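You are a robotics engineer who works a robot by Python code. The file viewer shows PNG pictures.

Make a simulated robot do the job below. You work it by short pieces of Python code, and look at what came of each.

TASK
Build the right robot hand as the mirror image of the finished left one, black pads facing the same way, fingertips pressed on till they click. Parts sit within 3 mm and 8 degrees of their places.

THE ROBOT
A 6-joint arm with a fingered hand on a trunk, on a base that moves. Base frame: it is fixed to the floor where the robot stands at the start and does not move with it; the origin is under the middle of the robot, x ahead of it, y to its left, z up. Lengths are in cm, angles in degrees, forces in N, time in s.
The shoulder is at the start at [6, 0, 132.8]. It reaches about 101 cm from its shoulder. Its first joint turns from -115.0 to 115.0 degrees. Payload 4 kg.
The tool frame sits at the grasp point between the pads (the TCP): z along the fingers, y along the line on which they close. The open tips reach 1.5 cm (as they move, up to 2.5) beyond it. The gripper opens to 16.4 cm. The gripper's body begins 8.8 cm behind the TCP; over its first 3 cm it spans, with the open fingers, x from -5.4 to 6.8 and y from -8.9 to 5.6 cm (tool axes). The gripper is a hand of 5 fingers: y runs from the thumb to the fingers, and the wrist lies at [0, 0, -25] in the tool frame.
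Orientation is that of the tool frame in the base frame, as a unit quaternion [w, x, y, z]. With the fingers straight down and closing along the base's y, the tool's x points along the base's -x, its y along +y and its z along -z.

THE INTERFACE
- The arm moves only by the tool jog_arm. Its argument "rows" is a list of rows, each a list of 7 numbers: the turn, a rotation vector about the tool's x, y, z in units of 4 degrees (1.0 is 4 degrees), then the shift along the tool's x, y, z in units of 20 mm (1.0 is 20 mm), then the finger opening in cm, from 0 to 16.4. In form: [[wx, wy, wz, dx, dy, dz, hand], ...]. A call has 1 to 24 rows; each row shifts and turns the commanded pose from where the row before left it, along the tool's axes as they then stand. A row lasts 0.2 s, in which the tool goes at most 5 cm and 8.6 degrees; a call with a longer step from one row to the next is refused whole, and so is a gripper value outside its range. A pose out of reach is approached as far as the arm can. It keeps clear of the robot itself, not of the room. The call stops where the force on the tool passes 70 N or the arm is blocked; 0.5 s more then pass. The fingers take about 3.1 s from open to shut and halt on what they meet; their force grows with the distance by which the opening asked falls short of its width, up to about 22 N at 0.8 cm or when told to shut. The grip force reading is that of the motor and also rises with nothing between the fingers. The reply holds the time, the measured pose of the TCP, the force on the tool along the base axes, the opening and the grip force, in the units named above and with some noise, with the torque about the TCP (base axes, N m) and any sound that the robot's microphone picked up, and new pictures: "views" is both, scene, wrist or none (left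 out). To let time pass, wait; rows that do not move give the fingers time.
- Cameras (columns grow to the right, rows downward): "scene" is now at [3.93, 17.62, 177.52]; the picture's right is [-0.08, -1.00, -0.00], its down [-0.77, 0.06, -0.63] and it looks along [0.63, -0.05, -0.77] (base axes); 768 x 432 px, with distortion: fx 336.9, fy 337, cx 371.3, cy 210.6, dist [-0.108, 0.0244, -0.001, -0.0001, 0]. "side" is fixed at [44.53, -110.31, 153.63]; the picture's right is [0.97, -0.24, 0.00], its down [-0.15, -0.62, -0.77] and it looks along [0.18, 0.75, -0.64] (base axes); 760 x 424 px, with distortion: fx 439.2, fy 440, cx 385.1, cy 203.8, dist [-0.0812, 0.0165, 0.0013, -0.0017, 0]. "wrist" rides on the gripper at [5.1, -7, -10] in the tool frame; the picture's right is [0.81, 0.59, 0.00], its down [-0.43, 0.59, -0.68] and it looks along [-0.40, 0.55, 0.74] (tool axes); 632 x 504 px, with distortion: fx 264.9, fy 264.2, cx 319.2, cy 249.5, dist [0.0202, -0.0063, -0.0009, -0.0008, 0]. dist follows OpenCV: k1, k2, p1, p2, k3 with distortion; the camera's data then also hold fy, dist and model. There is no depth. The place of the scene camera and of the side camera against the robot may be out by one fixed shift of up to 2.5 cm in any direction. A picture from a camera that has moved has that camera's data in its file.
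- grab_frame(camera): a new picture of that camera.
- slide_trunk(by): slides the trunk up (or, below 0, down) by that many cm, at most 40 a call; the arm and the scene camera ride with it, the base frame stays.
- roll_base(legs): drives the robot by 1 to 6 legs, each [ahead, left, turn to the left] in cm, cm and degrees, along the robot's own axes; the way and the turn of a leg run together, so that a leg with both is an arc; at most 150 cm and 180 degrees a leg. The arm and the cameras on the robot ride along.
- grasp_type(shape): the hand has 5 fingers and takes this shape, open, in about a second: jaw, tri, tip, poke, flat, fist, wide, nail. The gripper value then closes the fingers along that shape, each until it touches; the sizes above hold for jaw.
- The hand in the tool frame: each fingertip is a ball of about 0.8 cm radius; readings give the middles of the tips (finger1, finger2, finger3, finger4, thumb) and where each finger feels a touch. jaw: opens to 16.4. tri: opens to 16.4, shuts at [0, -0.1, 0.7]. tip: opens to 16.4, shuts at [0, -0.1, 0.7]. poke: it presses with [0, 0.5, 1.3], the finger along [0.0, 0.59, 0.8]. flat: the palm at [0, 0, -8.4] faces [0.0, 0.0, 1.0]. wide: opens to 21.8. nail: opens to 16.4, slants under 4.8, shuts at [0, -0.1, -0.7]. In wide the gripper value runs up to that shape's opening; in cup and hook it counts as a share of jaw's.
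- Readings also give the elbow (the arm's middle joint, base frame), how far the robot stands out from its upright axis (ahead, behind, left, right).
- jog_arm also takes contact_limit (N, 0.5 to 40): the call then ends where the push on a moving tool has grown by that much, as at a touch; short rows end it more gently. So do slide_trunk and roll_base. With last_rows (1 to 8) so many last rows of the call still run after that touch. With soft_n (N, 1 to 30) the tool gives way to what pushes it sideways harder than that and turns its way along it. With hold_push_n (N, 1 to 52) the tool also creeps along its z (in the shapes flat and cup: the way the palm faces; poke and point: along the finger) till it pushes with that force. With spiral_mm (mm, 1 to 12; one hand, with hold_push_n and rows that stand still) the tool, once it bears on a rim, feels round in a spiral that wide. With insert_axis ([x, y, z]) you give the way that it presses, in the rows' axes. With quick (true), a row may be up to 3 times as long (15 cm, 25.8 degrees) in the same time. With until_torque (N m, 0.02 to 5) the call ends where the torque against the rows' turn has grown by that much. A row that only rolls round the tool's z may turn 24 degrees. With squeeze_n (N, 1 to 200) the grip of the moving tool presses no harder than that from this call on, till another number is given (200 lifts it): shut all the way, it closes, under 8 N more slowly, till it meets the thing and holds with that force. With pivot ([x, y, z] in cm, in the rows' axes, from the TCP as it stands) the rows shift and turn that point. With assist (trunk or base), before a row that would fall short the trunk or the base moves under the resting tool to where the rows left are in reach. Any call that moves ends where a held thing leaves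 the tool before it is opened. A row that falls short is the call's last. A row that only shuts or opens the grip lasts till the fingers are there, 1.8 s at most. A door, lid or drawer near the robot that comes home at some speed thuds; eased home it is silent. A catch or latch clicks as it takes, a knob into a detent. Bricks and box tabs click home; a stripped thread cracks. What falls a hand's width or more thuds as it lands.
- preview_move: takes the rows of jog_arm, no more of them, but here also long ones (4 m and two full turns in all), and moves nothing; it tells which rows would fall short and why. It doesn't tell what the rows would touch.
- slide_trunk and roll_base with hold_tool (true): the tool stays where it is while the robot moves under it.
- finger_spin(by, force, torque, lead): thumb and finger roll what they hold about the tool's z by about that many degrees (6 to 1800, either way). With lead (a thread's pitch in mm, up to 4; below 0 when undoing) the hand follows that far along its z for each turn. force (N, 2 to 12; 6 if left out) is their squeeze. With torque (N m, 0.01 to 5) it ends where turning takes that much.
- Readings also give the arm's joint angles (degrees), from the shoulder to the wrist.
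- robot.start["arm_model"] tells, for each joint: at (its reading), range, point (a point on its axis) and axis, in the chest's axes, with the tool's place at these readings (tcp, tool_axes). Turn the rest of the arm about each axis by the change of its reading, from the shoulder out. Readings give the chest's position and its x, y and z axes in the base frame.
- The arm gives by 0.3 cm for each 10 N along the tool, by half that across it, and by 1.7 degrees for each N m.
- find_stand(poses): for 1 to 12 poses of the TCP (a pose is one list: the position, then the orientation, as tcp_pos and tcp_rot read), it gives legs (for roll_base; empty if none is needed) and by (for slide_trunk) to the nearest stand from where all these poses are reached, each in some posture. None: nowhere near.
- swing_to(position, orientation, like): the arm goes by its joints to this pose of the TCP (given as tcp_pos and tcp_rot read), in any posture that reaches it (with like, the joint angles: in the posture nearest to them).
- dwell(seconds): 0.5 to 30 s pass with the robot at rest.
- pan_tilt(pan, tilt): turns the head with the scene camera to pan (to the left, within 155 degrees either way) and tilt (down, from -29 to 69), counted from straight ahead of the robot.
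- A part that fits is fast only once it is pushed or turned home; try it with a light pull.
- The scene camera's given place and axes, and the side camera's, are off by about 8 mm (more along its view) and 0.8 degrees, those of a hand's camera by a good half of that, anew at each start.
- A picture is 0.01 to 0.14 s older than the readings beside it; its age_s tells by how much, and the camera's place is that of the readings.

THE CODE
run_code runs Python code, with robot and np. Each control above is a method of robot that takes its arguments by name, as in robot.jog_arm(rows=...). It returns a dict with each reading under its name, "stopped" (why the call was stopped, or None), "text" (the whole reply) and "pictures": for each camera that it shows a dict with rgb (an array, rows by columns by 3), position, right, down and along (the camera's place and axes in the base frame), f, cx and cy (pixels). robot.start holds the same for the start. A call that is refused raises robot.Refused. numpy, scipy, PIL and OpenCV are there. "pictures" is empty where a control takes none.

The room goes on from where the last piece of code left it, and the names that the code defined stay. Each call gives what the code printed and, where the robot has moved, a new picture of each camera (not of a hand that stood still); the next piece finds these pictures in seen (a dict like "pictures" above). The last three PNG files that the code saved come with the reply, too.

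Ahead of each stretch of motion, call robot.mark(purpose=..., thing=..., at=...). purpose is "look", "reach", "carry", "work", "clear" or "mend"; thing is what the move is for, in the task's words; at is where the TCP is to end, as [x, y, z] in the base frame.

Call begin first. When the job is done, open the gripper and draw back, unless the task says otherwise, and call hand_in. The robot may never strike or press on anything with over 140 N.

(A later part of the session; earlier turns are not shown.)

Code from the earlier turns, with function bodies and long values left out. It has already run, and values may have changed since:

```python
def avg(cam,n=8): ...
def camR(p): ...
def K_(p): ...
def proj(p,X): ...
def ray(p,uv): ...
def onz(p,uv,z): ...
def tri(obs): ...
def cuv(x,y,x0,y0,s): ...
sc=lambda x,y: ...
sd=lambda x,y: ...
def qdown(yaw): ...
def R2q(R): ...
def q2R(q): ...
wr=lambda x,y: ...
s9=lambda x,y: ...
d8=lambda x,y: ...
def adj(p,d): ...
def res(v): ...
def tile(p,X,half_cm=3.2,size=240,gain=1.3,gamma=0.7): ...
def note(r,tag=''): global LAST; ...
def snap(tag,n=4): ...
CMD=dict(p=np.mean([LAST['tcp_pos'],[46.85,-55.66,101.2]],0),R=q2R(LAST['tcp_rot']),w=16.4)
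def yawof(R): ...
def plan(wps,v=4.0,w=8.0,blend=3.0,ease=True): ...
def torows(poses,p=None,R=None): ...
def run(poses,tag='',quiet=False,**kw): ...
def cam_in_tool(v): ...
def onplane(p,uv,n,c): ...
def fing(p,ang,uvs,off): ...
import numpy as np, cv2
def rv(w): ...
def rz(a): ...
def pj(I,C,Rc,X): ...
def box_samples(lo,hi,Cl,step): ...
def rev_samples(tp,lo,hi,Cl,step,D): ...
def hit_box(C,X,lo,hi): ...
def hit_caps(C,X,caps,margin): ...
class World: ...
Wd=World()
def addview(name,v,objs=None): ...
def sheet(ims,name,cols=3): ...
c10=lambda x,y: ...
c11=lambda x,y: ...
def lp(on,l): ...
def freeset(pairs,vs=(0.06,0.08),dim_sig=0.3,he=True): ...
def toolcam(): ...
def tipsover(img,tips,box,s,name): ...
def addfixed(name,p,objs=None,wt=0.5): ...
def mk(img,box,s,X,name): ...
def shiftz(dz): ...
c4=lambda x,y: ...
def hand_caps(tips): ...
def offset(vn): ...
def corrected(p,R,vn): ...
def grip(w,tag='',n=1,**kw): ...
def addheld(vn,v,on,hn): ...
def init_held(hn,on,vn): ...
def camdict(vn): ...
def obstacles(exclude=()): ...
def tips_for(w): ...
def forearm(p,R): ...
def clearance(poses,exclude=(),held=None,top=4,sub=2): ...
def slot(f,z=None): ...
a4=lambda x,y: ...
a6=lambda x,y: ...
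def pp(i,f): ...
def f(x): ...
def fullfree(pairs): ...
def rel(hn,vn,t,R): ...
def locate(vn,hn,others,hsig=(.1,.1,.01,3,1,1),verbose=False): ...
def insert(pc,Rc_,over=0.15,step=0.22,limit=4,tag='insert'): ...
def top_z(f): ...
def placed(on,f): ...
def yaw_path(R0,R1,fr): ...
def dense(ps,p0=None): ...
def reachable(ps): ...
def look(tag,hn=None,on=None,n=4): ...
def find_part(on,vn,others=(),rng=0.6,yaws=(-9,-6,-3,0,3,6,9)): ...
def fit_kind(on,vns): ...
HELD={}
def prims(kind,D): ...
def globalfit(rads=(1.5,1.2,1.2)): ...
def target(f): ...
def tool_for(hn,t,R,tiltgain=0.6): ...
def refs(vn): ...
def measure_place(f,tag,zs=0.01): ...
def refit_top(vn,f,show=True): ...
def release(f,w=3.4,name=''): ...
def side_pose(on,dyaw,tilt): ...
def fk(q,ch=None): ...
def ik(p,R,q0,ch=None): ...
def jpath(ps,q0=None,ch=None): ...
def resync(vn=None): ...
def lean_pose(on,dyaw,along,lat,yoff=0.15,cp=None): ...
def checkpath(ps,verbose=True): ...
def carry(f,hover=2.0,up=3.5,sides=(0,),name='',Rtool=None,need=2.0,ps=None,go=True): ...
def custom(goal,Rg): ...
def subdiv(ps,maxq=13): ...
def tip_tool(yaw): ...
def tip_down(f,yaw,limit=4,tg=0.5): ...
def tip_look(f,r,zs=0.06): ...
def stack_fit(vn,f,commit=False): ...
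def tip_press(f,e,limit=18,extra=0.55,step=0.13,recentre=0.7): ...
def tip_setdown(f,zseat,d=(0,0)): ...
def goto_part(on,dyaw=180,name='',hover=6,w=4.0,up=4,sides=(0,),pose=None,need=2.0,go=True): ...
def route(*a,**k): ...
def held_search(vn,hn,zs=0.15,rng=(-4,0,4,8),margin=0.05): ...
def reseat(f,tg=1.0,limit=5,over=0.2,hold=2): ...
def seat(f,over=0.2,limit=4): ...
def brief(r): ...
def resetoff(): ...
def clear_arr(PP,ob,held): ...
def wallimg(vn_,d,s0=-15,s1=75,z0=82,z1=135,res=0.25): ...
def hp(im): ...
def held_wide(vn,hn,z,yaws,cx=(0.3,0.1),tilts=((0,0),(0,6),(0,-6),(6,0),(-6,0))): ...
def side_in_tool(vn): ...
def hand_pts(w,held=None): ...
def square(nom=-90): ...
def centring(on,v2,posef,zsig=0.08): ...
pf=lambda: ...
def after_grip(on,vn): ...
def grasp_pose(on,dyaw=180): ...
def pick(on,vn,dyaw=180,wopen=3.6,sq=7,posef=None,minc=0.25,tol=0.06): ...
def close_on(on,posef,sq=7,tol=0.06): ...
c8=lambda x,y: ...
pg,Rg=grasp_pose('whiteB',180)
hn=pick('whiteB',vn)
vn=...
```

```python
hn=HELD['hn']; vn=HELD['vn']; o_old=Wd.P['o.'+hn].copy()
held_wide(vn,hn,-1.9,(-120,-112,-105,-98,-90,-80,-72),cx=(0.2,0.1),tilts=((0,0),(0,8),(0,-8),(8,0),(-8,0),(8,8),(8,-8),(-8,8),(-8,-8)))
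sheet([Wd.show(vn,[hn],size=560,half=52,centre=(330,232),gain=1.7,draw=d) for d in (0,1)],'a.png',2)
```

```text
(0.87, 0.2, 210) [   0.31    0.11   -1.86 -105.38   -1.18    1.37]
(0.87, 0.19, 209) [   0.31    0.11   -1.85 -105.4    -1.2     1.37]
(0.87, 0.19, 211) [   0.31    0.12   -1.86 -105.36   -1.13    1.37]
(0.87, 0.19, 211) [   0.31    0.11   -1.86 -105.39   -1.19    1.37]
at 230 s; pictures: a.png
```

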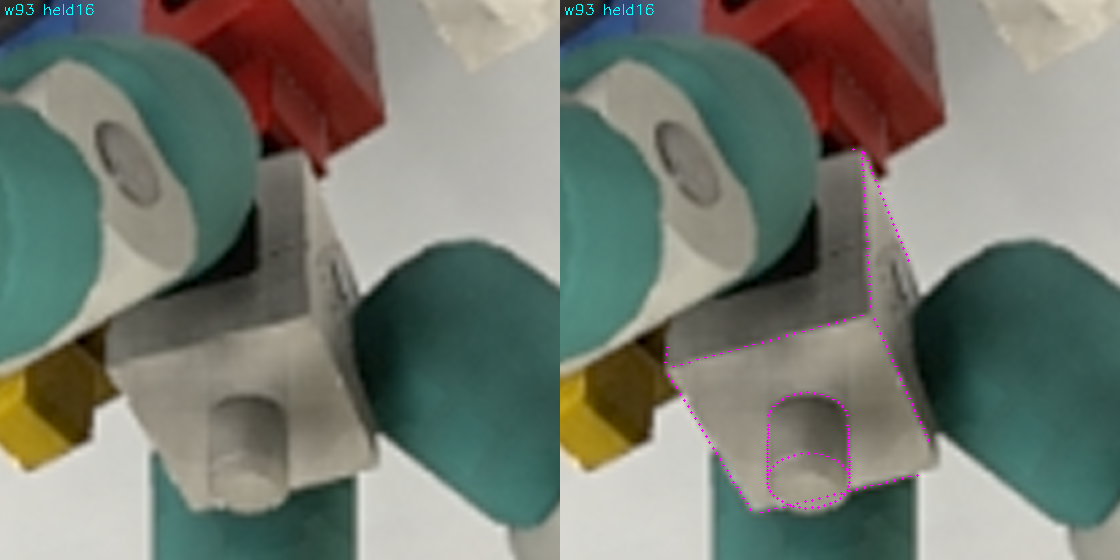

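```python
HELD['prior']=Wd.P['o.'+hn].copy()
for f in 'RIM':
    t,R=target(f); pt,Rt=tool_for(hn,t,R)
    print(f,np.round(pt,2),'yaw %.1f'%yawof(Rt))
    for w in (2.2,2.6,3.0,3.3,3.8): print('  ',w,[(x[0],)+x[1][:2] for x in clearance([(pt,Rt,w)],top=3,sub=1)])
    tp,Rp=Wd.pose('palm')
    print('   tips local',np.round([Rp.T@(pt+Rt@np.array(x)-t) for x in LAST['fingertips']],2))
P,Rr,N=hand_pts(2.2,None); print([(n,np.round(p,2),r) for p,r,n in zip(P,Rr,N) if n[:2] in ('f2','f3','f5')][::3])
```

```text
R [ 59.11 -19.67  99.06] yaw 24.7
   2.2 [('@whiteA', 0.17, 'f2.2'), ('@redA', 0.27, 'f3.2'), ('@yelB', 0.86, 'f3.2')]
   2.6 [('@whiteA', 0.16, 'f2.2'), ('@redA', 0.46, 'f3.2'), ('@yelB', 0.87, 'f3.2')]
   3.0 [('@whiteA', 0.19, 'f2.2'), ('@redA', 0.65, 'f3.2'), ('@yelB', 0.89, 'f3.2')]
   3.3 [('@whiteA', 0.24, 'f2.2'), ('@redA', 0.79, 'f3.2'), ('@yelB', 0.93, 'f3.2')]
   3.8 [('@whiteA', 0.36, 'f2.2'), ('@redA', 0.96, 'f3.2'), ('@yelB', 1.01, 'f3.2')]
   tips local [[ 5.47 -8.    1.13]
 [-0.67 -1.5   1.37]
 [-1.55  0.46  1.19]
 [ 0.5  10.14  2.04]
 [ 1.84  0.18  1.14]]
I [ 59.95 -25.25  99.22] yaw 22.9
   2.2 [('@yelB', -0.71, 'f2.2'), ('@grC', 0.26, 'f3.2'), ('@blueB', 1.15, 'f2.2')]
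   2.6 [('@yelB', -0.76, 'f2.2'), ('@grC', 0.45, 'f3.2'), ('@blueB', 1.14, 'f2.2')]
   3.0 [('@yelB', -0.63, 'f2.2'), ('@grC', 0.64, 'f3.2'), ('@blueB', 1.15, 'f2.2')]
   3.3 [('@yelB', -0.53, 'f2.2'), ('@grC', 0.78, 'f3.2'), ('@blueB', 1.17, 'f2.2')]
   3.8 [('@yelB', -0.38, 'f2.2'), ('@grC', 0.98, 'f3.2'), ('@blueB', 1.23, 'f2.2')]
   tips local [[ 5.21 -8.17  1.13]
 [-0.71 -1.48  1.37]
 [-1.53  0.51  1.19]
 [ 0.82 10.12  2.04]
 [ 1.85  0.12  1.14]]
M [ 59.61 -22.48 101.1 ] yaw 23.4
   2.2 [('@yelB', 0.25, 'f3.2'), ('@redA', 1.44, 'f2.2'), ('@grC', 2.21, 'f3.2')]
   2.6 [('@yelB', 0.44, 'f3.2'), ('@redA', 1.43, 'f2.2'), ('@grC', 2.25, 'f3.2')]
   3.0 [('@yelB', 0.63, 'f3.2'), ('@redA', 1.44, 'f2.2'), ('@grC', 2.29, 'f3.2')]
   3.3 [('@yelB', 0.78, 'f3.2'), ('@redA', 1.46, 'f2.2'), ('@grC', 2.33, 'f3.2')]
   3.8 [('@yelB', 0.98, 'f3.2'), ('@redA', 1.52, 'f2.2'), ('@grC', 2.42, 'f3.2')]
   tips local [[ 5.3  -8.12  1.13]
 [-0.7  -1.49  1.37]
 [-1.54  0.5   1.19]
 [ 0.72 10.13  2.04]
 [ 1.85  0.14  1.14]]
[('f2.0', array([ 2.53,  3.48, -9.  ]), np.float64(1.05)), ('f2.0', array([ 3.03,  4.18, -4.86]), np.float64(1.05)), ('f2.1', array([ 2.87,  3.96, -2.84]), np.float64(0.95)), ('f2.1', array([ 1.89,  2.6 , -0.91]), np.float64(0.95)), ('f2.2', array([ 1.5 ,  2.07, -0.11]), np.float64(0.87)), ('f3.0', array([-2.53,  3.48, -9.  ]), np.float64(1.05)), ('f3.0', array([-3.03,  4.18, -4.86]), np.float64(1.05)), ('f3.1', array([-2.87,  3.96, -2.84]), np.float64(0.95)), ('f3.1', array([-1.89,  2.6 , -0.91]), np.float64(0.95)), ('f3.2', array([-1.5 ,  2.07, -0.11]), np.float64(0.87)), ('f5.0', array([-0. , -4.3, -9. ]), np.float64(1.05)), ('f5.0', array([-0.  , -5.16, -4.86]), np.float64(1.05)), ('f5.1', array([-0.  , -4.89, -2.84]), np.float64(0.95)), ('f5.1', array([-0.  , -3.21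, -0.91]), np.float64(0.95)), ('f5.2', array([-0.  , -2.56, -0.11]), np.float64(0.87))]
at 230 s; pictures: none, as the robot has not moved
```

```python
t,R=target('R'); print(rel(hn,vn,t,R))
pt,Rt=tool_for(hn,t,R,0.75); pc,Rc_=corrected(pt,Rt,vn)
ps=plan([(pc+[0,0,1.5],Rc_,0)],v=1.0,w=5.5)
print(len(ps),[(x[0],)+x[1] for x in clearance([(p,R_,2.2) for p,R_,w in ps],top=3)])
if checkpath(ps):
    run(ps,'align'); vn,e=measure_place('R','align R')
    sheet([Wd.show(vn,[hn]+refs(vn),size=560,half=75,centre=(335,205),gain=1.6,draw=d) for d in (0,1)],'a.png',2)
```

```text
(array([-0.34,  0.49,  1.92]), array([ -1.5,  -1.4, -15.1]))
4 [('@yelB', 0.6, 'f3.2', 0), ('@redA', 0.89, 'f3.2', 3), ('@whiteA', 1.15, 'f2.2', 3)]
joints end [  4.   1. 137.  -0.  40. -29.] min|q5| 39.6 max step [0. 0. 1. 1. 1. 4.]  0.0
t 231.2 tcp [59.03, -19.77, 100.49] d [ 0.14 -0.25  0.06] yaw 24.4 F [-0.2, -1.0, 0.4] w 2.16 g 6.9 stop  | touch: [-, [0.42, 1.1, 0.57], [-1.06, 1.02, 0.52], -, [-0.23, -1.08, 0.63]]
w94 v [ 0.    0.    0.05  0.05  0.02 -0.06] held [   0.31    0.11   -1.86 -105.32   -1.45   -0.07] REL (array([ 0.06, -0.05,  1.5 ]), array([ 1.3,  0.1, -0.2])) [('palm', 340, 0.84, 0.2), ('@grB', 17, 0.71, 0.33), ('@blueA', 22, 0.91, 0.08), ('@redB', 74, 0.88, 0.2), ('@yelA', 125, 0.66, 0.33), ('@grA', 70, 0.77, 0.21), ('@blueB', 83, 0.94, 0.17), ('@whiteA', 196, 0.8, 0.2), ('@redA', 147, 0.8, 0.21), ('@yelB', 100, 0.78, 0.17), ('held16', 191, 0.82, 0.2)]
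at 231 s; pictures: scene, wrist, side, a.png
```

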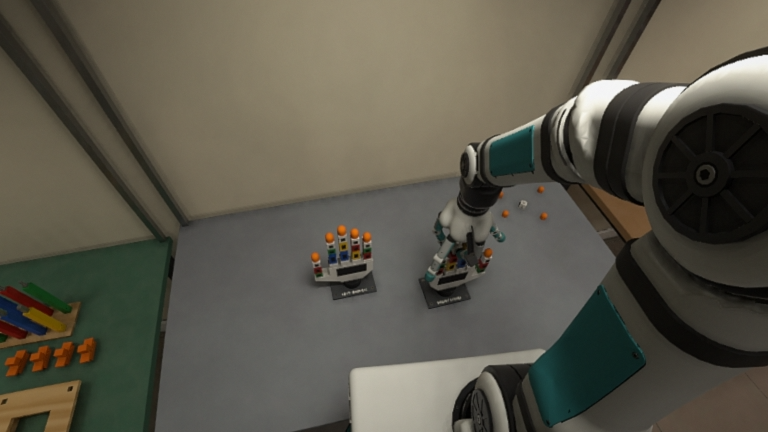

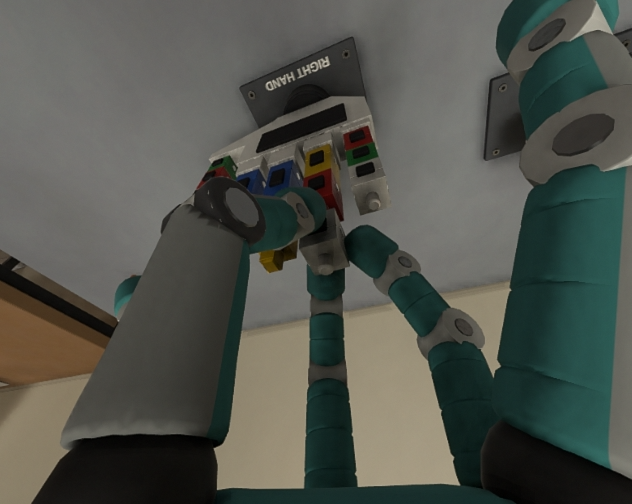

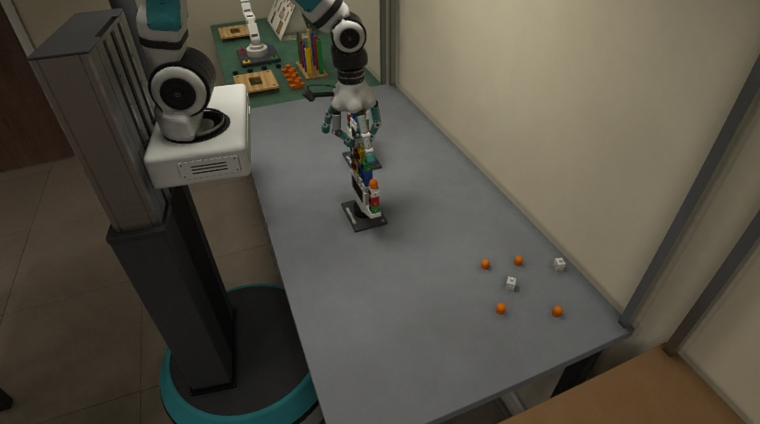

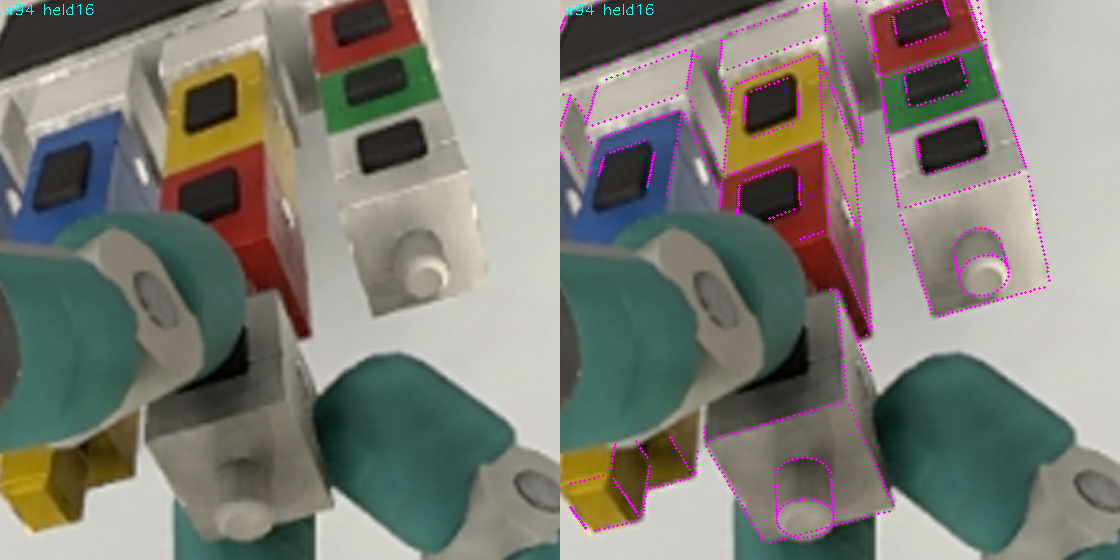

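```python
e=seat('R'); print(e)
```

```text
t 233.7 tcp [59.14, -19.74, 99.07] d [ 0.18 -0.15  0.34] yaw 24.9 F [-0.1, -0.4, 1.4] w 2.2 g 7.7 stop stopped in row 9: the force on the tool chang | touch: [-, [0.36, 1.37, 0.58], [-1.01, 0.98, 0.59], -, [-0.07, -1.02, 0.58]]
w95 v [ 0.01 -0.   -0.04 -0.03  0.04 -0.06] held [   0.31    0.16   -1.82 -104.57    0.15   -0.49] REL (array([-0.07,  0.02,  0.04]), array([0.3, 1.9, 0.9])) [('palm', 337, 0.87, 0.3), ('@redB', 83, 0.83, 0.18), ('@yelA', 132, 0.64, 0.32), ('@grA', 76, 0.79, 0.2), ('@blueB', 51, 0.96, 0.18), ('@whiteA', 208, 0.84, 0.2), ('@redA', 92, 0.78, 0.32), ('@yelB', 142, 0.81, 0.3), ('held16', 192, 0.82, 0.18)]
(array([-0.07,  0.02,  0.04]), array([0.3, 1.9, 0.9]))
at 234 s; pictures: scene, wrist, side, a.png
```

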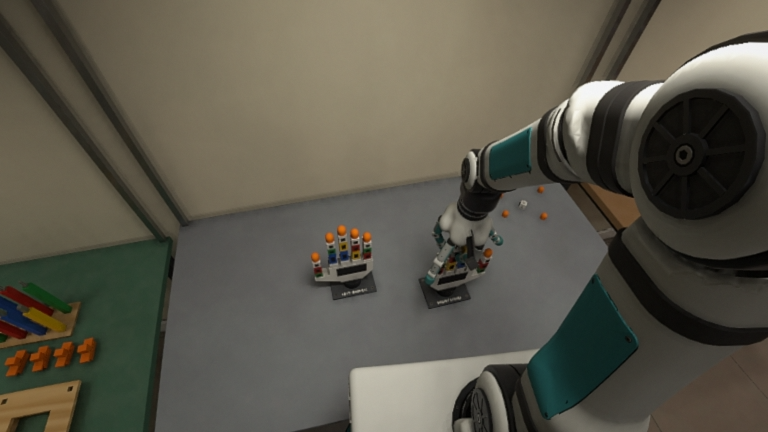

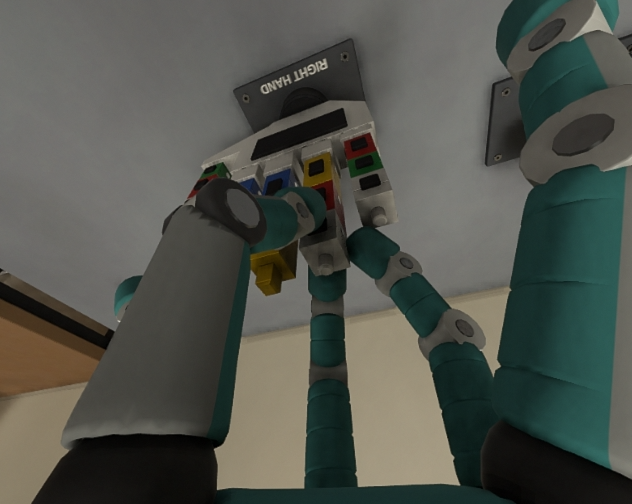

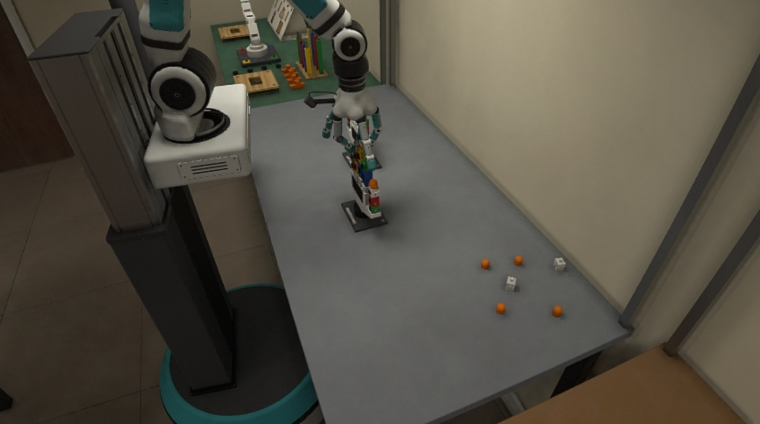

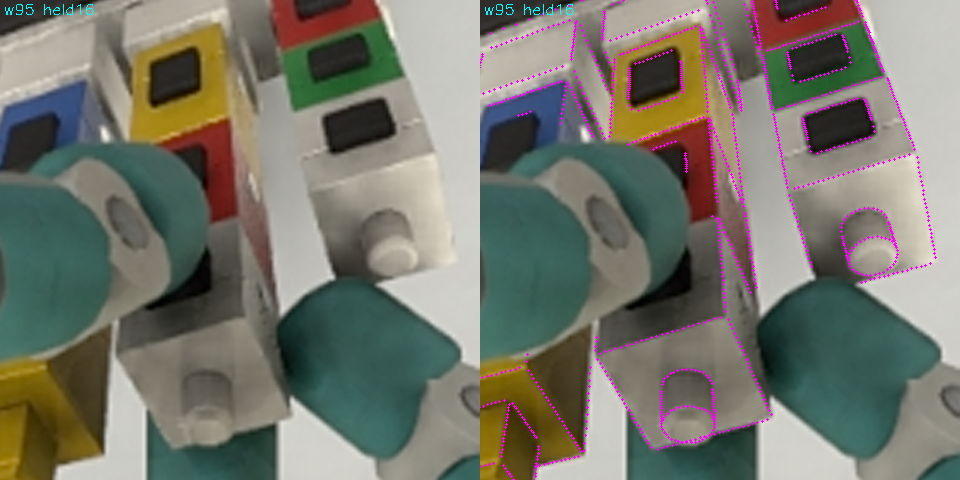

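```python
release('R',w=3.3,name='white segment on the ring finger'); resetoff()
for n in ('whiteD','whiteE','orB','orC','orD','orE'): print(n,np.round(Wd.P['o.'+n],2))
print({k:v for k,v in LAST.items() if k not in ('text','pictures')})
```

```text
t 235.2 tcp [59.14, -19.74, 99.03] d [ 0.18 -0.15  0.09] yaw 24.9 F [1.3, -0.4, -0.7] w 3.33 g 0.0 stop  | mean force: [-0.01, 0.11, 0.75]
placed @whiteB [-0.04 -1.42 19.28  2.47  0.03  0.66] v [ 0.01  0.   -0.04] [('@yelA', 134, 0.87, 0.17), ('@redA', 98, 0.85, 0.17), ('@whiteB', 261, 0.84, 0.18)]
whiteD [ 86.05 -53.66   0.    54.71   0.     0.  ]
whiteE [ 99.89 -51.35   0.    85.19   0.     0.  ]
orB [ 83.19 -46.64   0.     0.     0.     0.  ]
orC [ 91.38 -47.65   0.     0.     0.     0.  ]
orD [ 81.31 -59.26   0.     0.     0.     0.  ]
orE [ 92.64 -63.07   0.     0.     0.     0.  ]
{'stopped': None, 't': 235.2, 'tcp_pos': [59.14, -19.74, 99.03], 'tcp_rot': [0.01, 0.538, 0.843, 0.011], 'contact_force': [1.3, -0.4, -0.7], 'mean force': [-0.01, 0.11, 0.75], 'torque': [0.01, 0.02, 0.0], 'width': 3.33, 'grasp_force': 0.0, 'shape': 'tri', 'fingertips': [[10.85, -3.61, -0.88], [1.38, 1.95, 0.64], [-1.3, 2.02, 0.69], [-10.85, -3.45, -0.5], [0.01, -2.4, 0.62]], 'joint angles': [5.0, 3.5, 0.0, 137.4, 0.9, 37.5, -30.7], 'elbow': [29.83, -17.52, 152.87], "joints allow a turn about the tool's z of": [200.0, -140.0], 'trunk travel left (down, up)': [-70.8, 28.2], 'robot x, y, heading': [17.93, -17.25, 0.0], 'stands out': [47.8, 32.4, 30.8, 30.8], 'chest position': [17.95, -16.84, 117.98], 'chest axes': [[1.0, -0.0013, -0.0007], [0.0013, 1.0, -0.0008], [0.0007, 0.0008, 1.0]], 'head pan, tilt': [-4.8, 50.7]}
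at 235 s; pictures: scene, wrist, side, b.png
```

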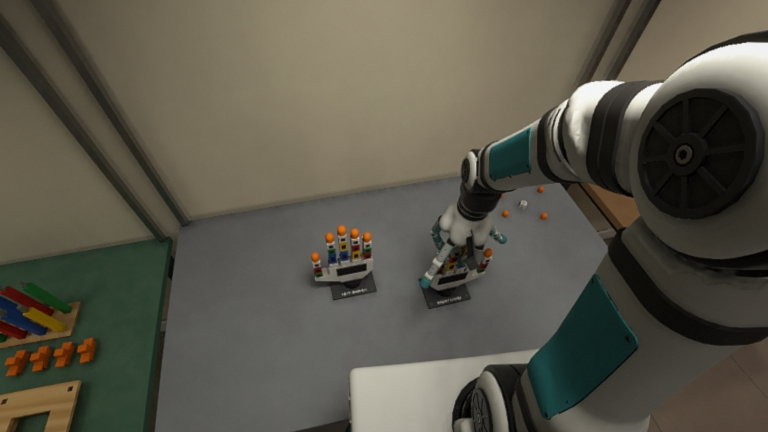

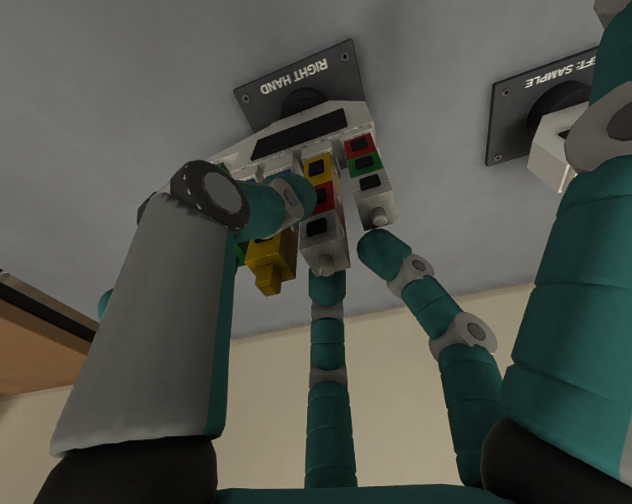

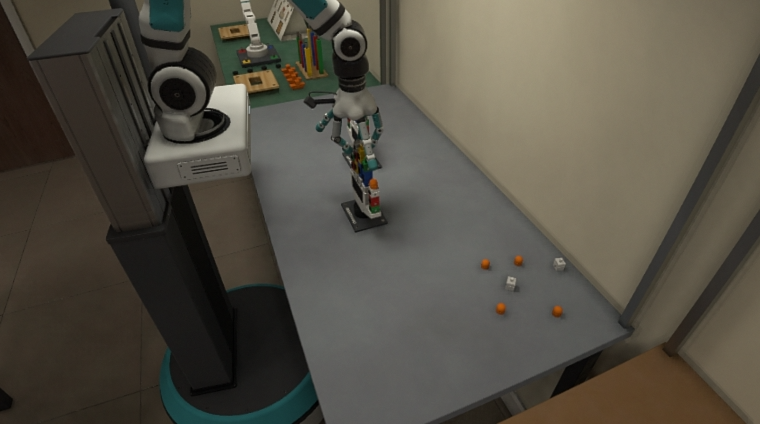

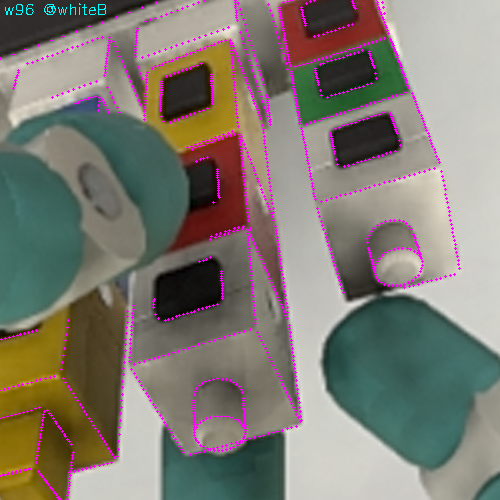

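```python
p1=CMD['p']+[0,0,6.5]
ps=plan([(p1,CMD['R'],3.6)],v=3.0)
sweep=[(p1+np.array([5,-18,0])*s,CMD['R'],3.6) for s in np.linspace(0,1,19)]
print(clearance(ps,top=2),clearance(sweep,top=3))
if checkpath(ps):
    robot.mark(purpose='clear',thing='white segment on the ring finger',at=[round(float(x),1) for x in p1])
    r=run(ps,'lift')
    vA=look('before roll'); print(locate(vA,None,refs(vA)),np.round(Wd.P['v.'+vA],2))
    sA=avg('scene',4); pA=dict(LAST); cA=(CMD['p'].copy(),CMD['R'].copy())
    robot.mark(purpose='reach',thing='white segment at the back wall',at=[round(float(x),1) for x in p1+[5,-18,0]])
    r=note(robot.roll_base(legs=[[5,-18,0]]),'roll'); print(r['text'])
```

```text
[('@whiteB', (0.07, 'f3.2', 0)), ('@whiteA', (0.88, 'f2.2', 0))] [('@yelB', (3.79, 'f2.2', np.float64(4.5))), ('@whiteB', (3.95, 'f2.2', 2)), ('@grC', (5.58, 'f5.2', np.float64(5.5)))]
joints end [  5.  -5. 135.   1.  48. -30.] min|q5| 39.3 max step [0. 3. 1. 0. 4. 0.]  0.0
t 236.4 tcp [59.11, -19.93, 105.57] d [ 0.15 -0.34  0.13] yaw 24.9 F [0.1, -0.2, 0.2] w 3.7 g 0.0 stop  | 
[('w97', 'palm', 310, 0.85, 0.2), ('w97', '@grB', 40, 0.78, 0.2), ('w97', '@redC', 57, 0.82, 0.3), ('w97', '@whiteC', 24, 0.96, 0.18), ('w97', '@blueA', 88, 0.77, 0.2), ('w97', '@redB', 58, 0.91, 0.17), ('w97', '@yelA', 121, 0.73, 0.3), ('w97', '@grC', 7, 1.0, 0.3), ('w97', '@grA', 53, 0.92, 0.17), ('w97', '@blueB', 130, 0.89, 0.2), ('w97', '@whiteA', 148, 0.86, 0.2), ('w97', '@redA', 119, 0.93, 0.2), ('w97', '@yelB', 70, 0.9, 0.18), ('w97', '@whiteB', 189, 0.68, 0.2)] [-0.01  0.04  0.01 -0.01  0.08 -0.05]
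t: 238.3
tcp_pos: [64.03, -37.67, 105.47]
tcp_rot: [0.01, 0.537, 0.843, 0.01]
contact_force: [0.6, -0.3, 1.5]
torque: [0.02, 0.0, 0.0]
width: 3.73
grasp_force: 0.0
shape: tri
fingertips: [[11.19, -3.6, -1.03], [1.43, 2.05, 0.63], [-1.55, 2.09, 0.69], [-11.13, -3.62, -0.97], [-0.01, -2.62, 0.6]]
joint angles: [5.2, -4.5, 0.0, 134.4, 0.8, 48.5, -30.6]
elbow: [29.76, -34.78, 153.46]
trunk travel left (down, up): [-70.8, 28.2]
robot x, y, heading: [22.61, -34.72, 0.0]
stands out: [48.0, 34.1, 30.8, 30.8]
chest position: [23.04, -34.7, 117.94]
chest axes: [[1.0, -0.0013, -0.0006], [0.0013, 1.0, -0.0005], [0.0006, 0.0005, 1.0]]
head pan, tilt: [-4.8, 50.7]
at 238 s; pictures: scene, wrist, side
```

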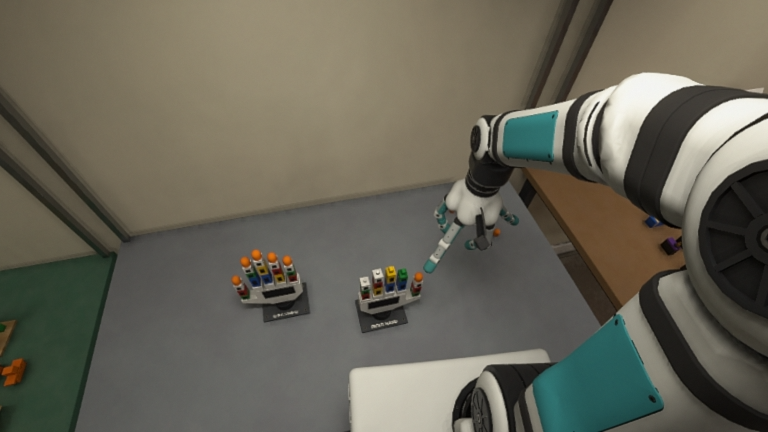

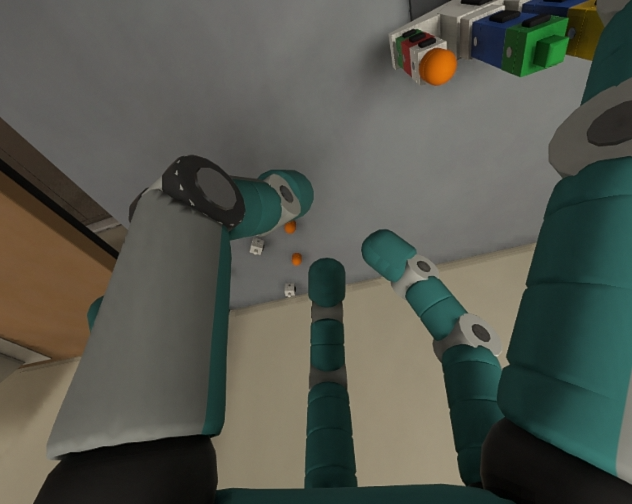

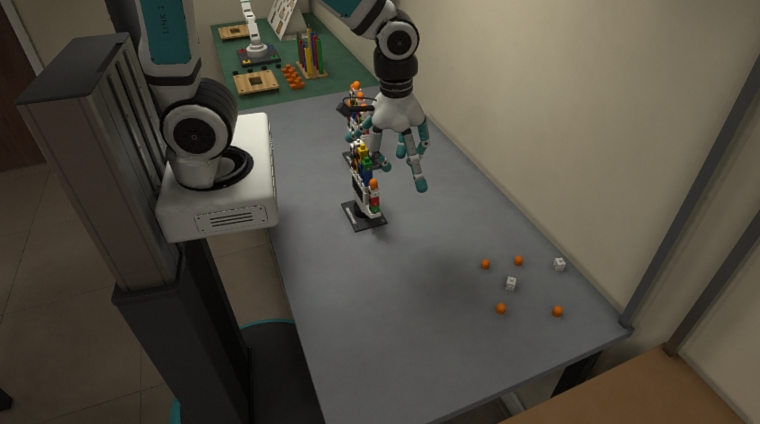

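```python
rs=resync(); print(rs[0],cA[0]+np.array(LAST['chest position'])-pA['chest position'])
CMD['p']=0.5*(rs[0]+cA[0]+np.array(LAST['chest position'])-pA['chest position'])
vB=look('after roll',n=8)
print(Wd.views[vB]['objs'])
L=Wd.fit([(vB,o) for o in refs(vB)],{'v.'+vB:(np.zeros(6),[.3]*3+[.1]*3)},rads=(3,2.5,1.5,1.2),verbose=False,margin=0.15); print(L,np.round(Wd.P['v.'+vB],2),offset(vB))
ims=[Wd.show(vB,['palm','@grB','@redC','@whiteC','@orA','@grC','@blueA'],size=480,half=110,centre=(490,50),gain=1.3,draw=d) for d in (0,1)]
ims+=[Wd.show(vB,['whiteD','whiteE','orB','orC'],size=480,half=45,centre=(275,260),gain=1.3,draw=d) for d in (0,1)]
sheet(ims,'a.png',2)
```

```text
[ 64.08724046 -37.66543798 105.43540928] [ 64.07454175 -37.45041035 105.40267018]
['whiteD', 'whiteE', 'orB', 'orC', 'orD', 'orE', 'palm', '@grB', '@redC', '@whiteC', '@blueA', '@orA', '@redB', '@yelA', '@grC', '@grA', '@blueB', '@whiteA', '@redA', '@yelB', '@whiteB']
[('w98', 'orB', 13, 1.0, 0.06), ('w98', 'orC', 26, 0.96, 0.32), ('w98', 'palm', 52, 0.65, 0.42), ('w98', '@grB', 40, 0.82, 0.18), ('w98', '@redC', 72, 0.86, 0.19), ('w98', '@whiteC', 77, 0.86, 0.19), ('w98', '@blueA', 121, 0.88, 0.19), ('w98', '@orA', 59, 0.71, 0.31), ('w98', '@grC', 179, 0.89, 0.19), ('w98', '@blueB', 27, 0.63, 0.57), ('w98', '@yelB', 51, 0.29, 0.69)] [ 0.08 -0.01 -0.   -0.08  0.06  0.02] (array([ 0.06751186, -0.07896379,  0.07425265]), array([-0.06293439, -0.09791921,  0.0204028 ]))
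at 238 s; pictures: scene, wrist, side, a.png
```

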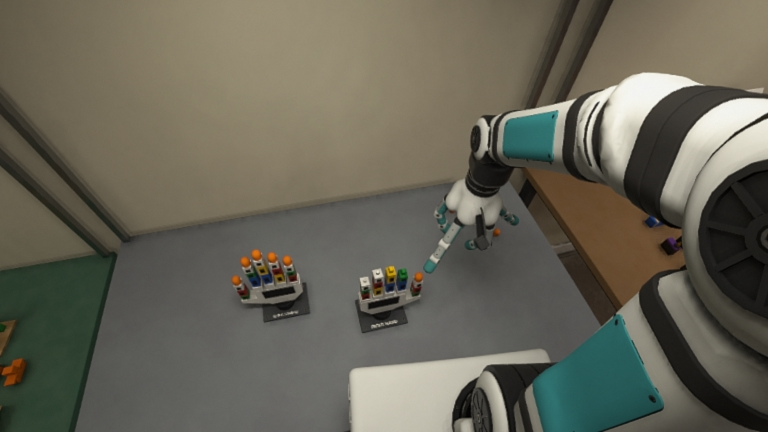

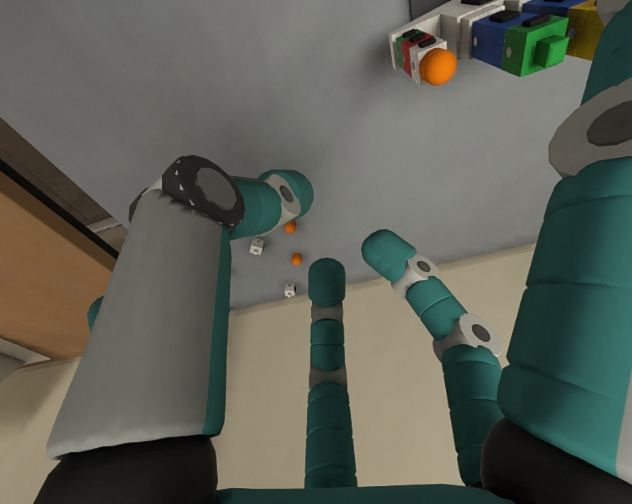

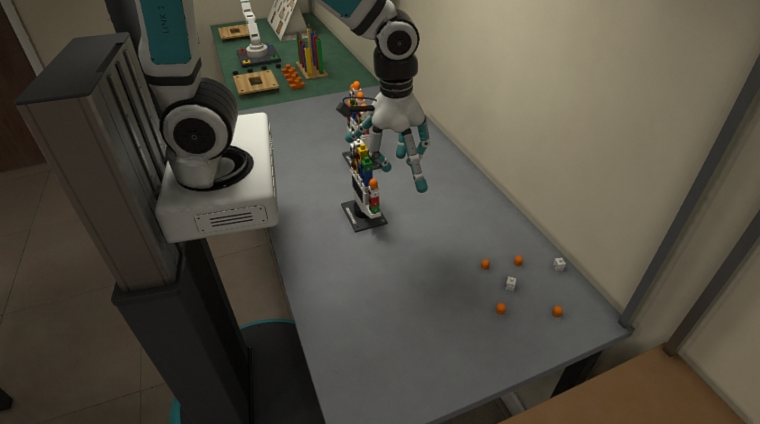

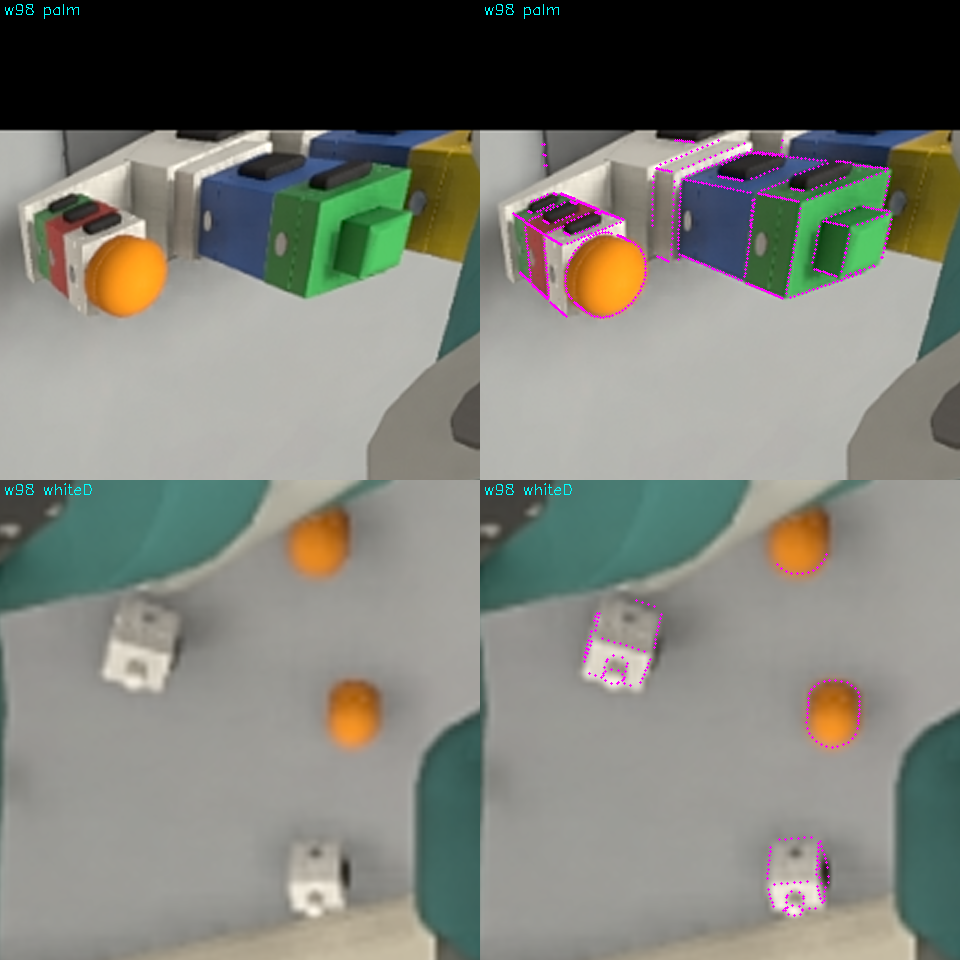

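```python
for n in ('whiteE','whiteD'):
    find_part(n,vB,rng=0.3,yaws=(-12,-8,-4,0,4,8,12))
for tilt in (0,4,6,8,10,12):
    pg,Rg=side_pose('whiteE',-90,tilt)
    print(tilt,np.round(pg,2),'yaw %.1f'%yawof(Rg),np.round(Rg[:,2],2))
    for w in (2.0,3.0,3.4): print('    ',w,[(x[0],)+x[1][:2] for x in clearance([(pg,Rg,w)],exclude=['whiteE'],top=4,sub=1)])
print(np.round(jpath([(pg,Rg,3.4)]),1))
```

```text
whiteE [ 99.87 -51.35  78.54] moved [-0.02 -0.   -6.66] [('w98', 'whiteE', 40, 0.82, 0.2)]
whiteD [ 86.25 -53.75  59.96] moved [ 0.2  -0.09  5.26] [('w98', 'whiteD', 42, 0.86, 0.19)]
0 [ 99.87 -51.35  79.94] yaw -11.5 [ 0.  0. -1.]
     2.0 [('wall', -0.92, 'f2.0'), ('orE', 0.35, 'f4.2'), ('table', 0.48, 'f2.2'), ('orC', 3.33, 'f5.0')]
     3.0 [('wall', -1.11, 'f2.0'), ('orE', 0.35, 'f4.2'), ('table', 0.48, 'f2.2'), ('orC', 3.21, 'f5.1')]
     3.4 [('wall', -1.21, 'f2.0'), ('orE', 0.35, 'f4.2'), ('table', 0.48, 'f2.2'), ('orC', 3.12, 'f5.1')]
4 [ 99.82 -51.34  79.94] yaw -11.5 [ 0.07 -0.01 -1.  ]
     2.0 [('wall', -0.63, 'f2.0'), ('orE', 0.1, 'f4.2'), ('table', 0.35, 'f5.2'), ('orC', 2.87, 'f5.0')]
     3.0 [('wall', -0.82, 'f2.0'), ('orE', 0.1, 'f4.2'), ('table', 0.32, 'f5.2'), ('orC', 2.82, 'f5.1')]
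     3.4 [('wall', -0.91, 'f2.0'), ('orE', 0.1, 'f4.2'), ('table', 0.31, 'f5.2'), ('orC', 2.76, 'f5.1')]
6 [ 99.8  -51.34  79.94] yaw -11.5 [ 0.1  -0.02 -0.99]
     2.0 [('wall', -0.48, 'f2.0'), ('orE', -0.01, 'f4.2'), ('table', 0.28, 'f5.2'), ('orC', 2.65, 'f5.0')]
     3.0 [('wall', -0.66, 'f2.0'), ('orE', -0.01, 'f4.2'), ('table', 0.24, 'f5.2'), ('orC', 2.6, 'f5.0')]
     3.4 [('wall', -0.75, 'f2.0'), ('orE', -0.01, 'f4.2'), ('table', 0.22, 'f5.2'), ('orC', 2.55, 'f5.1')]
8 [ 99.77 -51.34  79.94] yaw -11.5 [ 0.14 -0.03 -0.99]
     2.0 [('wall', -0.33, 'f2.0'), ('orE', -0.12, 'f4.2'), ('table', 0.19, 'f1.2'), ('orC', 2.42, 'f5.0')]
     3.0 [('wall', -0.51, 'f2.0'), ('orE', -0.12, 'f4.2'), ('table', 0.16, 'f5.2'), ('orC', 2.36, 'f5.0')]
     3.4 [('wall', -0.59, 'f2.0'), ('orE', -0.12, 'f4.2'), ('table', 0.13, 'f5.2'), ('orC', 2.34, 'f5.0')]
10 [ 99.75 -51.33  79.93] yaw -11.5 [ 0.17 -0.03 -0.98]
     2.0 [('orE', -0.21, 'f4.2'), ('wall', -0.17, 'f2.0'), ('table', 0.1, 'f1.2'), ('orC', 2.2, 'f5.0')]
     3.0 [('wall', -0.34, 'f2.0'), ('orE', -0.21, 'f4.2'), ('table', 0.08, 'f5.2'), ('orC', 2.13, 'f5.0')]
     3.4 [('wall', -0.43, 'f2.0'), ('orE', -0.21, 'f4.2'), ('table', 0.05, 'f5.2'), ('orC', 2.11, 'f5.0')]
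12 [ 99.73 -51.33  79.93] yaw -11.5 [ 0.2  -0.04 -0.98]
     2.0 [('orE', -0.28, 'f4.2'), ('wall', -0.01, 'f2.0'), ('table', -0.0, 'f1.2'), ('orC', 1.98, 'f5.0')]
     3.0 [('orE', -0.28, 'f4.2'), ('wall', -0.18, 'f2.0'), ('table', 0.0, 'f5.2'), ('orC', 1.91, 'f5.0')]
     3.4 [('orE', -0.28, 'f4.2'), ('wall', -0.26, 'f2.0'), ('table', -0.04, 'f5.2'), ('orC', 1.88, 'f5.0')]
[[13.3 68.  62.3  0.8 37.7 -2.5  0. ]]
at 238 s; pictures: none, as the robot has not moved
```

```python
nWv=np.array([np.cos(np.radians(8.3)),np.sin(np.radians(8.3)),0])
WP=dict(skew=15,tilt=9,gh=1.6)
def wall_pose(on='whiteE'):
    t,R=Wd.pose(on); Rg=rv(np.cross([0,0,-1.],nWv)*WP['tilt'])@qdown(Wd.P['o.'+on][3]-90+WP['skew'])
    return t+[0,0,WP['gh']]-Rg@np.array([-0.31*WP['skew']/15,0.05,0.7]),Rg
pg,Rg=wall_pose(); print(np.round(pg,2),yawof(Rg),np.round(Rg[:,2],2))
for w in (2.0,3.2,3.6): print('    ',w,[(x[0],)+x[1][:2] for x in clearance([(pg,Rg,w)],exclude=['whiteE'],top=4,sub=1)])
for w in (3.2,3.6,3.9): print('  own',w,[(x[0],)+x[1][:2] for x in clearance([(pg+[0,0,h],Rg,w) for h in (0,0.5,1,1.5,2,3)],top=6,sub=1) if x[0]=='whiteE'])
t,R=Wd.pose('whiteE'); tt,Rtt=target('M'); Rp_=Rtt@R.T@Rg; pp_=tt+Rtt@R.T@(pg-t)
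print('place',np.round(pp_,2),yawof(Rp_),np.round(jpath([(pp_,Rp_,2)]),1))
for w in (2.0,2.6,3.0,3.3): print('    ',w,[(x[0],)+x[1][:2] for x in clearance([(pp_,Rp_,w)],top=4,sub=1)])
goto_part('whiteE',pose=(pg-2.5*nWv,Rg),hover=5,w=3.8,up=0.5,need=2.5,go=False)
```

```text
[ 99.69 -51.06  80.23] 3.4760278458058345 [ 0.15  0.02 -0.99]
     2.0 [('table', 0.33, 'f4.2'), ('wall', 0.39, 'f2.0'), ('orE', 2.26, 'f4.2'), ('orC', 3.21, 'f5.0')]
     3.2 [('wall', 0.2, 'f2.0'), ('table', 0.4, 'f5.2'), ('orE', 2.26, 'f4.2'), ('orC', 3.13, 'f5.1')]
     3.6 [('wall', 0.12, 'f2.0'), ('table', 0.37, 'f5.2'), ('orE', 2.26, 'f4.2'), ('orC', 3.05, 'f5.1')]
  own 3.2 [('whiteE', 0.38, 'f3.2')]
  own 3.6 [('whiteE', 0.57, 'f3.2')]
  own 3.9 [('whiteE', 0.72, 'f3.2')]
place [ 59.68 -23.   101.54] 112.97875081068338 [[ -14.2   -1.   138.3   12.4   45.5 -107.9    0. ]]
     2.0 [('@whiteB', 0.46, 'f3.2'), ('@yelB', 0.6, 'f3.2'), ('@grC', 1.29, 'f5.2'), ('@redA', 2.04, 'f3.2')]
     2.6 [('@whiteB', 0.37, 'f3.2'), ('@yelB', 0.77, 'f3.2'), ('@grC', 1.23, 'f5.2'), ('@redA', 2.02, 'f3.2')]
     3.0 [('@whiteB', 0.3, 'f3.2'), ('@yelB', 0.95, 'f3.2'), ('@grC', 1.18, 'f5.2'), ('@redA', 2.0, 'f3.2')]
     3.3 [('@whiteB', 0.28, 'f3.2'), ('@yelB', 1.09, 'f3.2'), ('@grC', 1.16, 'f5.2'), ('@redA', 2.0, 'f3.2')]
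route 13 rows, margin 0.10 (2.59, 'wall', 'f2.0', np.int64(12)) ends 8.14 2.59 [ 75.  -42.1  99.8] [ 86.3 -46.8  93.4]
joints end [ 15.  60.  68.   5.  43. -22.] min|q5| 39.3 max step [1. 6. 9. 1. 3. 1.]  0.0
NOT GOING
at 238 s; pictures: scene, wrist, side
```

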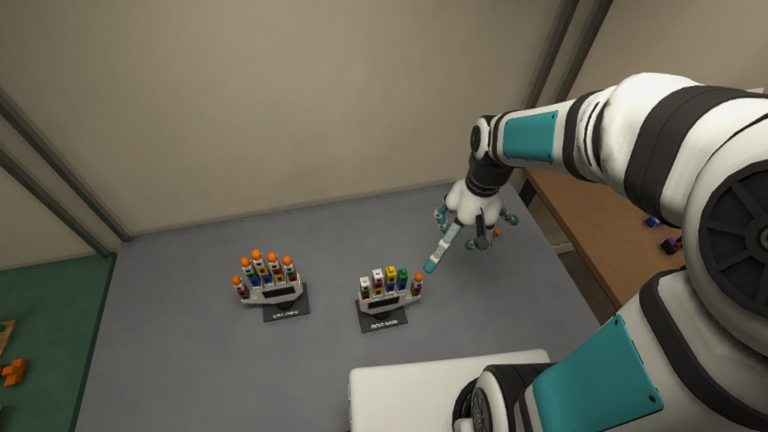

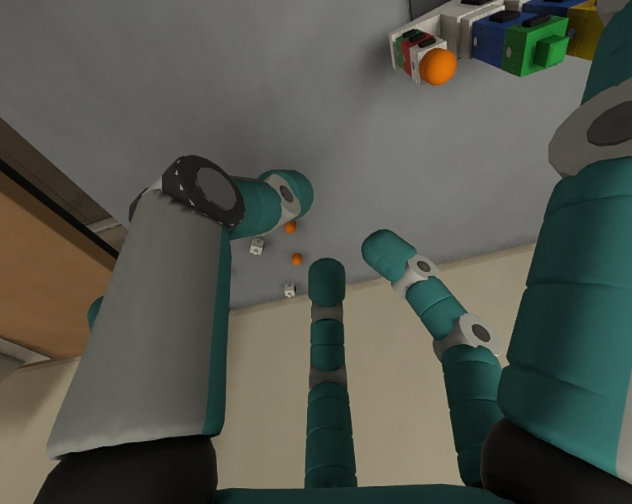

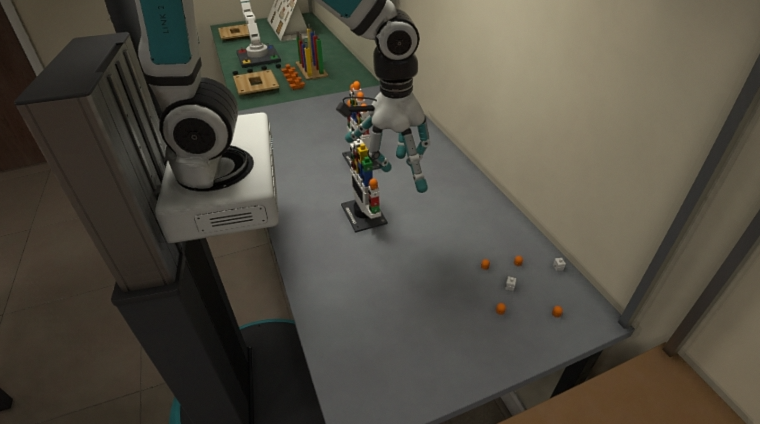

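```python
ps=plan([(CMD['p']+(pg+[0,0,5]-2.5*nWv-CMD['p'])*0.92+[0,0,0.6],Rg,3.6),(pg+[0,0,5]-2.5*nWv,None,3.6)],blend=4)
print(len(ps),clearance(ps,top=3))
if checkpath(ps):
    robot.mark(purpose='reach',thing='white segment for the middle finger',at=[round(float(x),1) for x in pg])
    r=run(ps,'hover whiteE'); vn=look('hover whiteE',n=6); find_part('whiteE',vn,yaws=(-9,-6,-3,0,3,6,9,12))
    print(offset(vn))
    sheet([Wd.show(vn,['whiteE'],size=400,gain=1.3,draw=d) for d in (0,1)],'a.png',2)
```

```text
13 [('wall', (2.62, 'f2.0', 12)), ('whiteE', (3.33, 'f3.2', 12)), ('orE', (4.76, 'f4.2', 12))]
joints end [ 15.  60.  68.   5.  43. -22.] min|q5| 37.9 max step [1. 6. 8. 1. 2. 2.]  0.0
t 241.9 tcp [97.38, -51.73, 85.41] d [ 0.16 -0.31  0.18] yaw 3.4 F [-1.4, -0.1, -0.5] w 3.73 g 0.1 stop  | 
whiteE [100.05 -51.49  82.31] moved [ 0.19 -0.14  3.78] [('w99', 'whiteE', 188, 0.73, 0.2)]
(array([ 0.1751622 , -0.30372277,  0.16007019]), array([-0.00928164, -0.09803729, -0.06719502]))
at 242 s; pictures: scene, wrist, side, a.png
```

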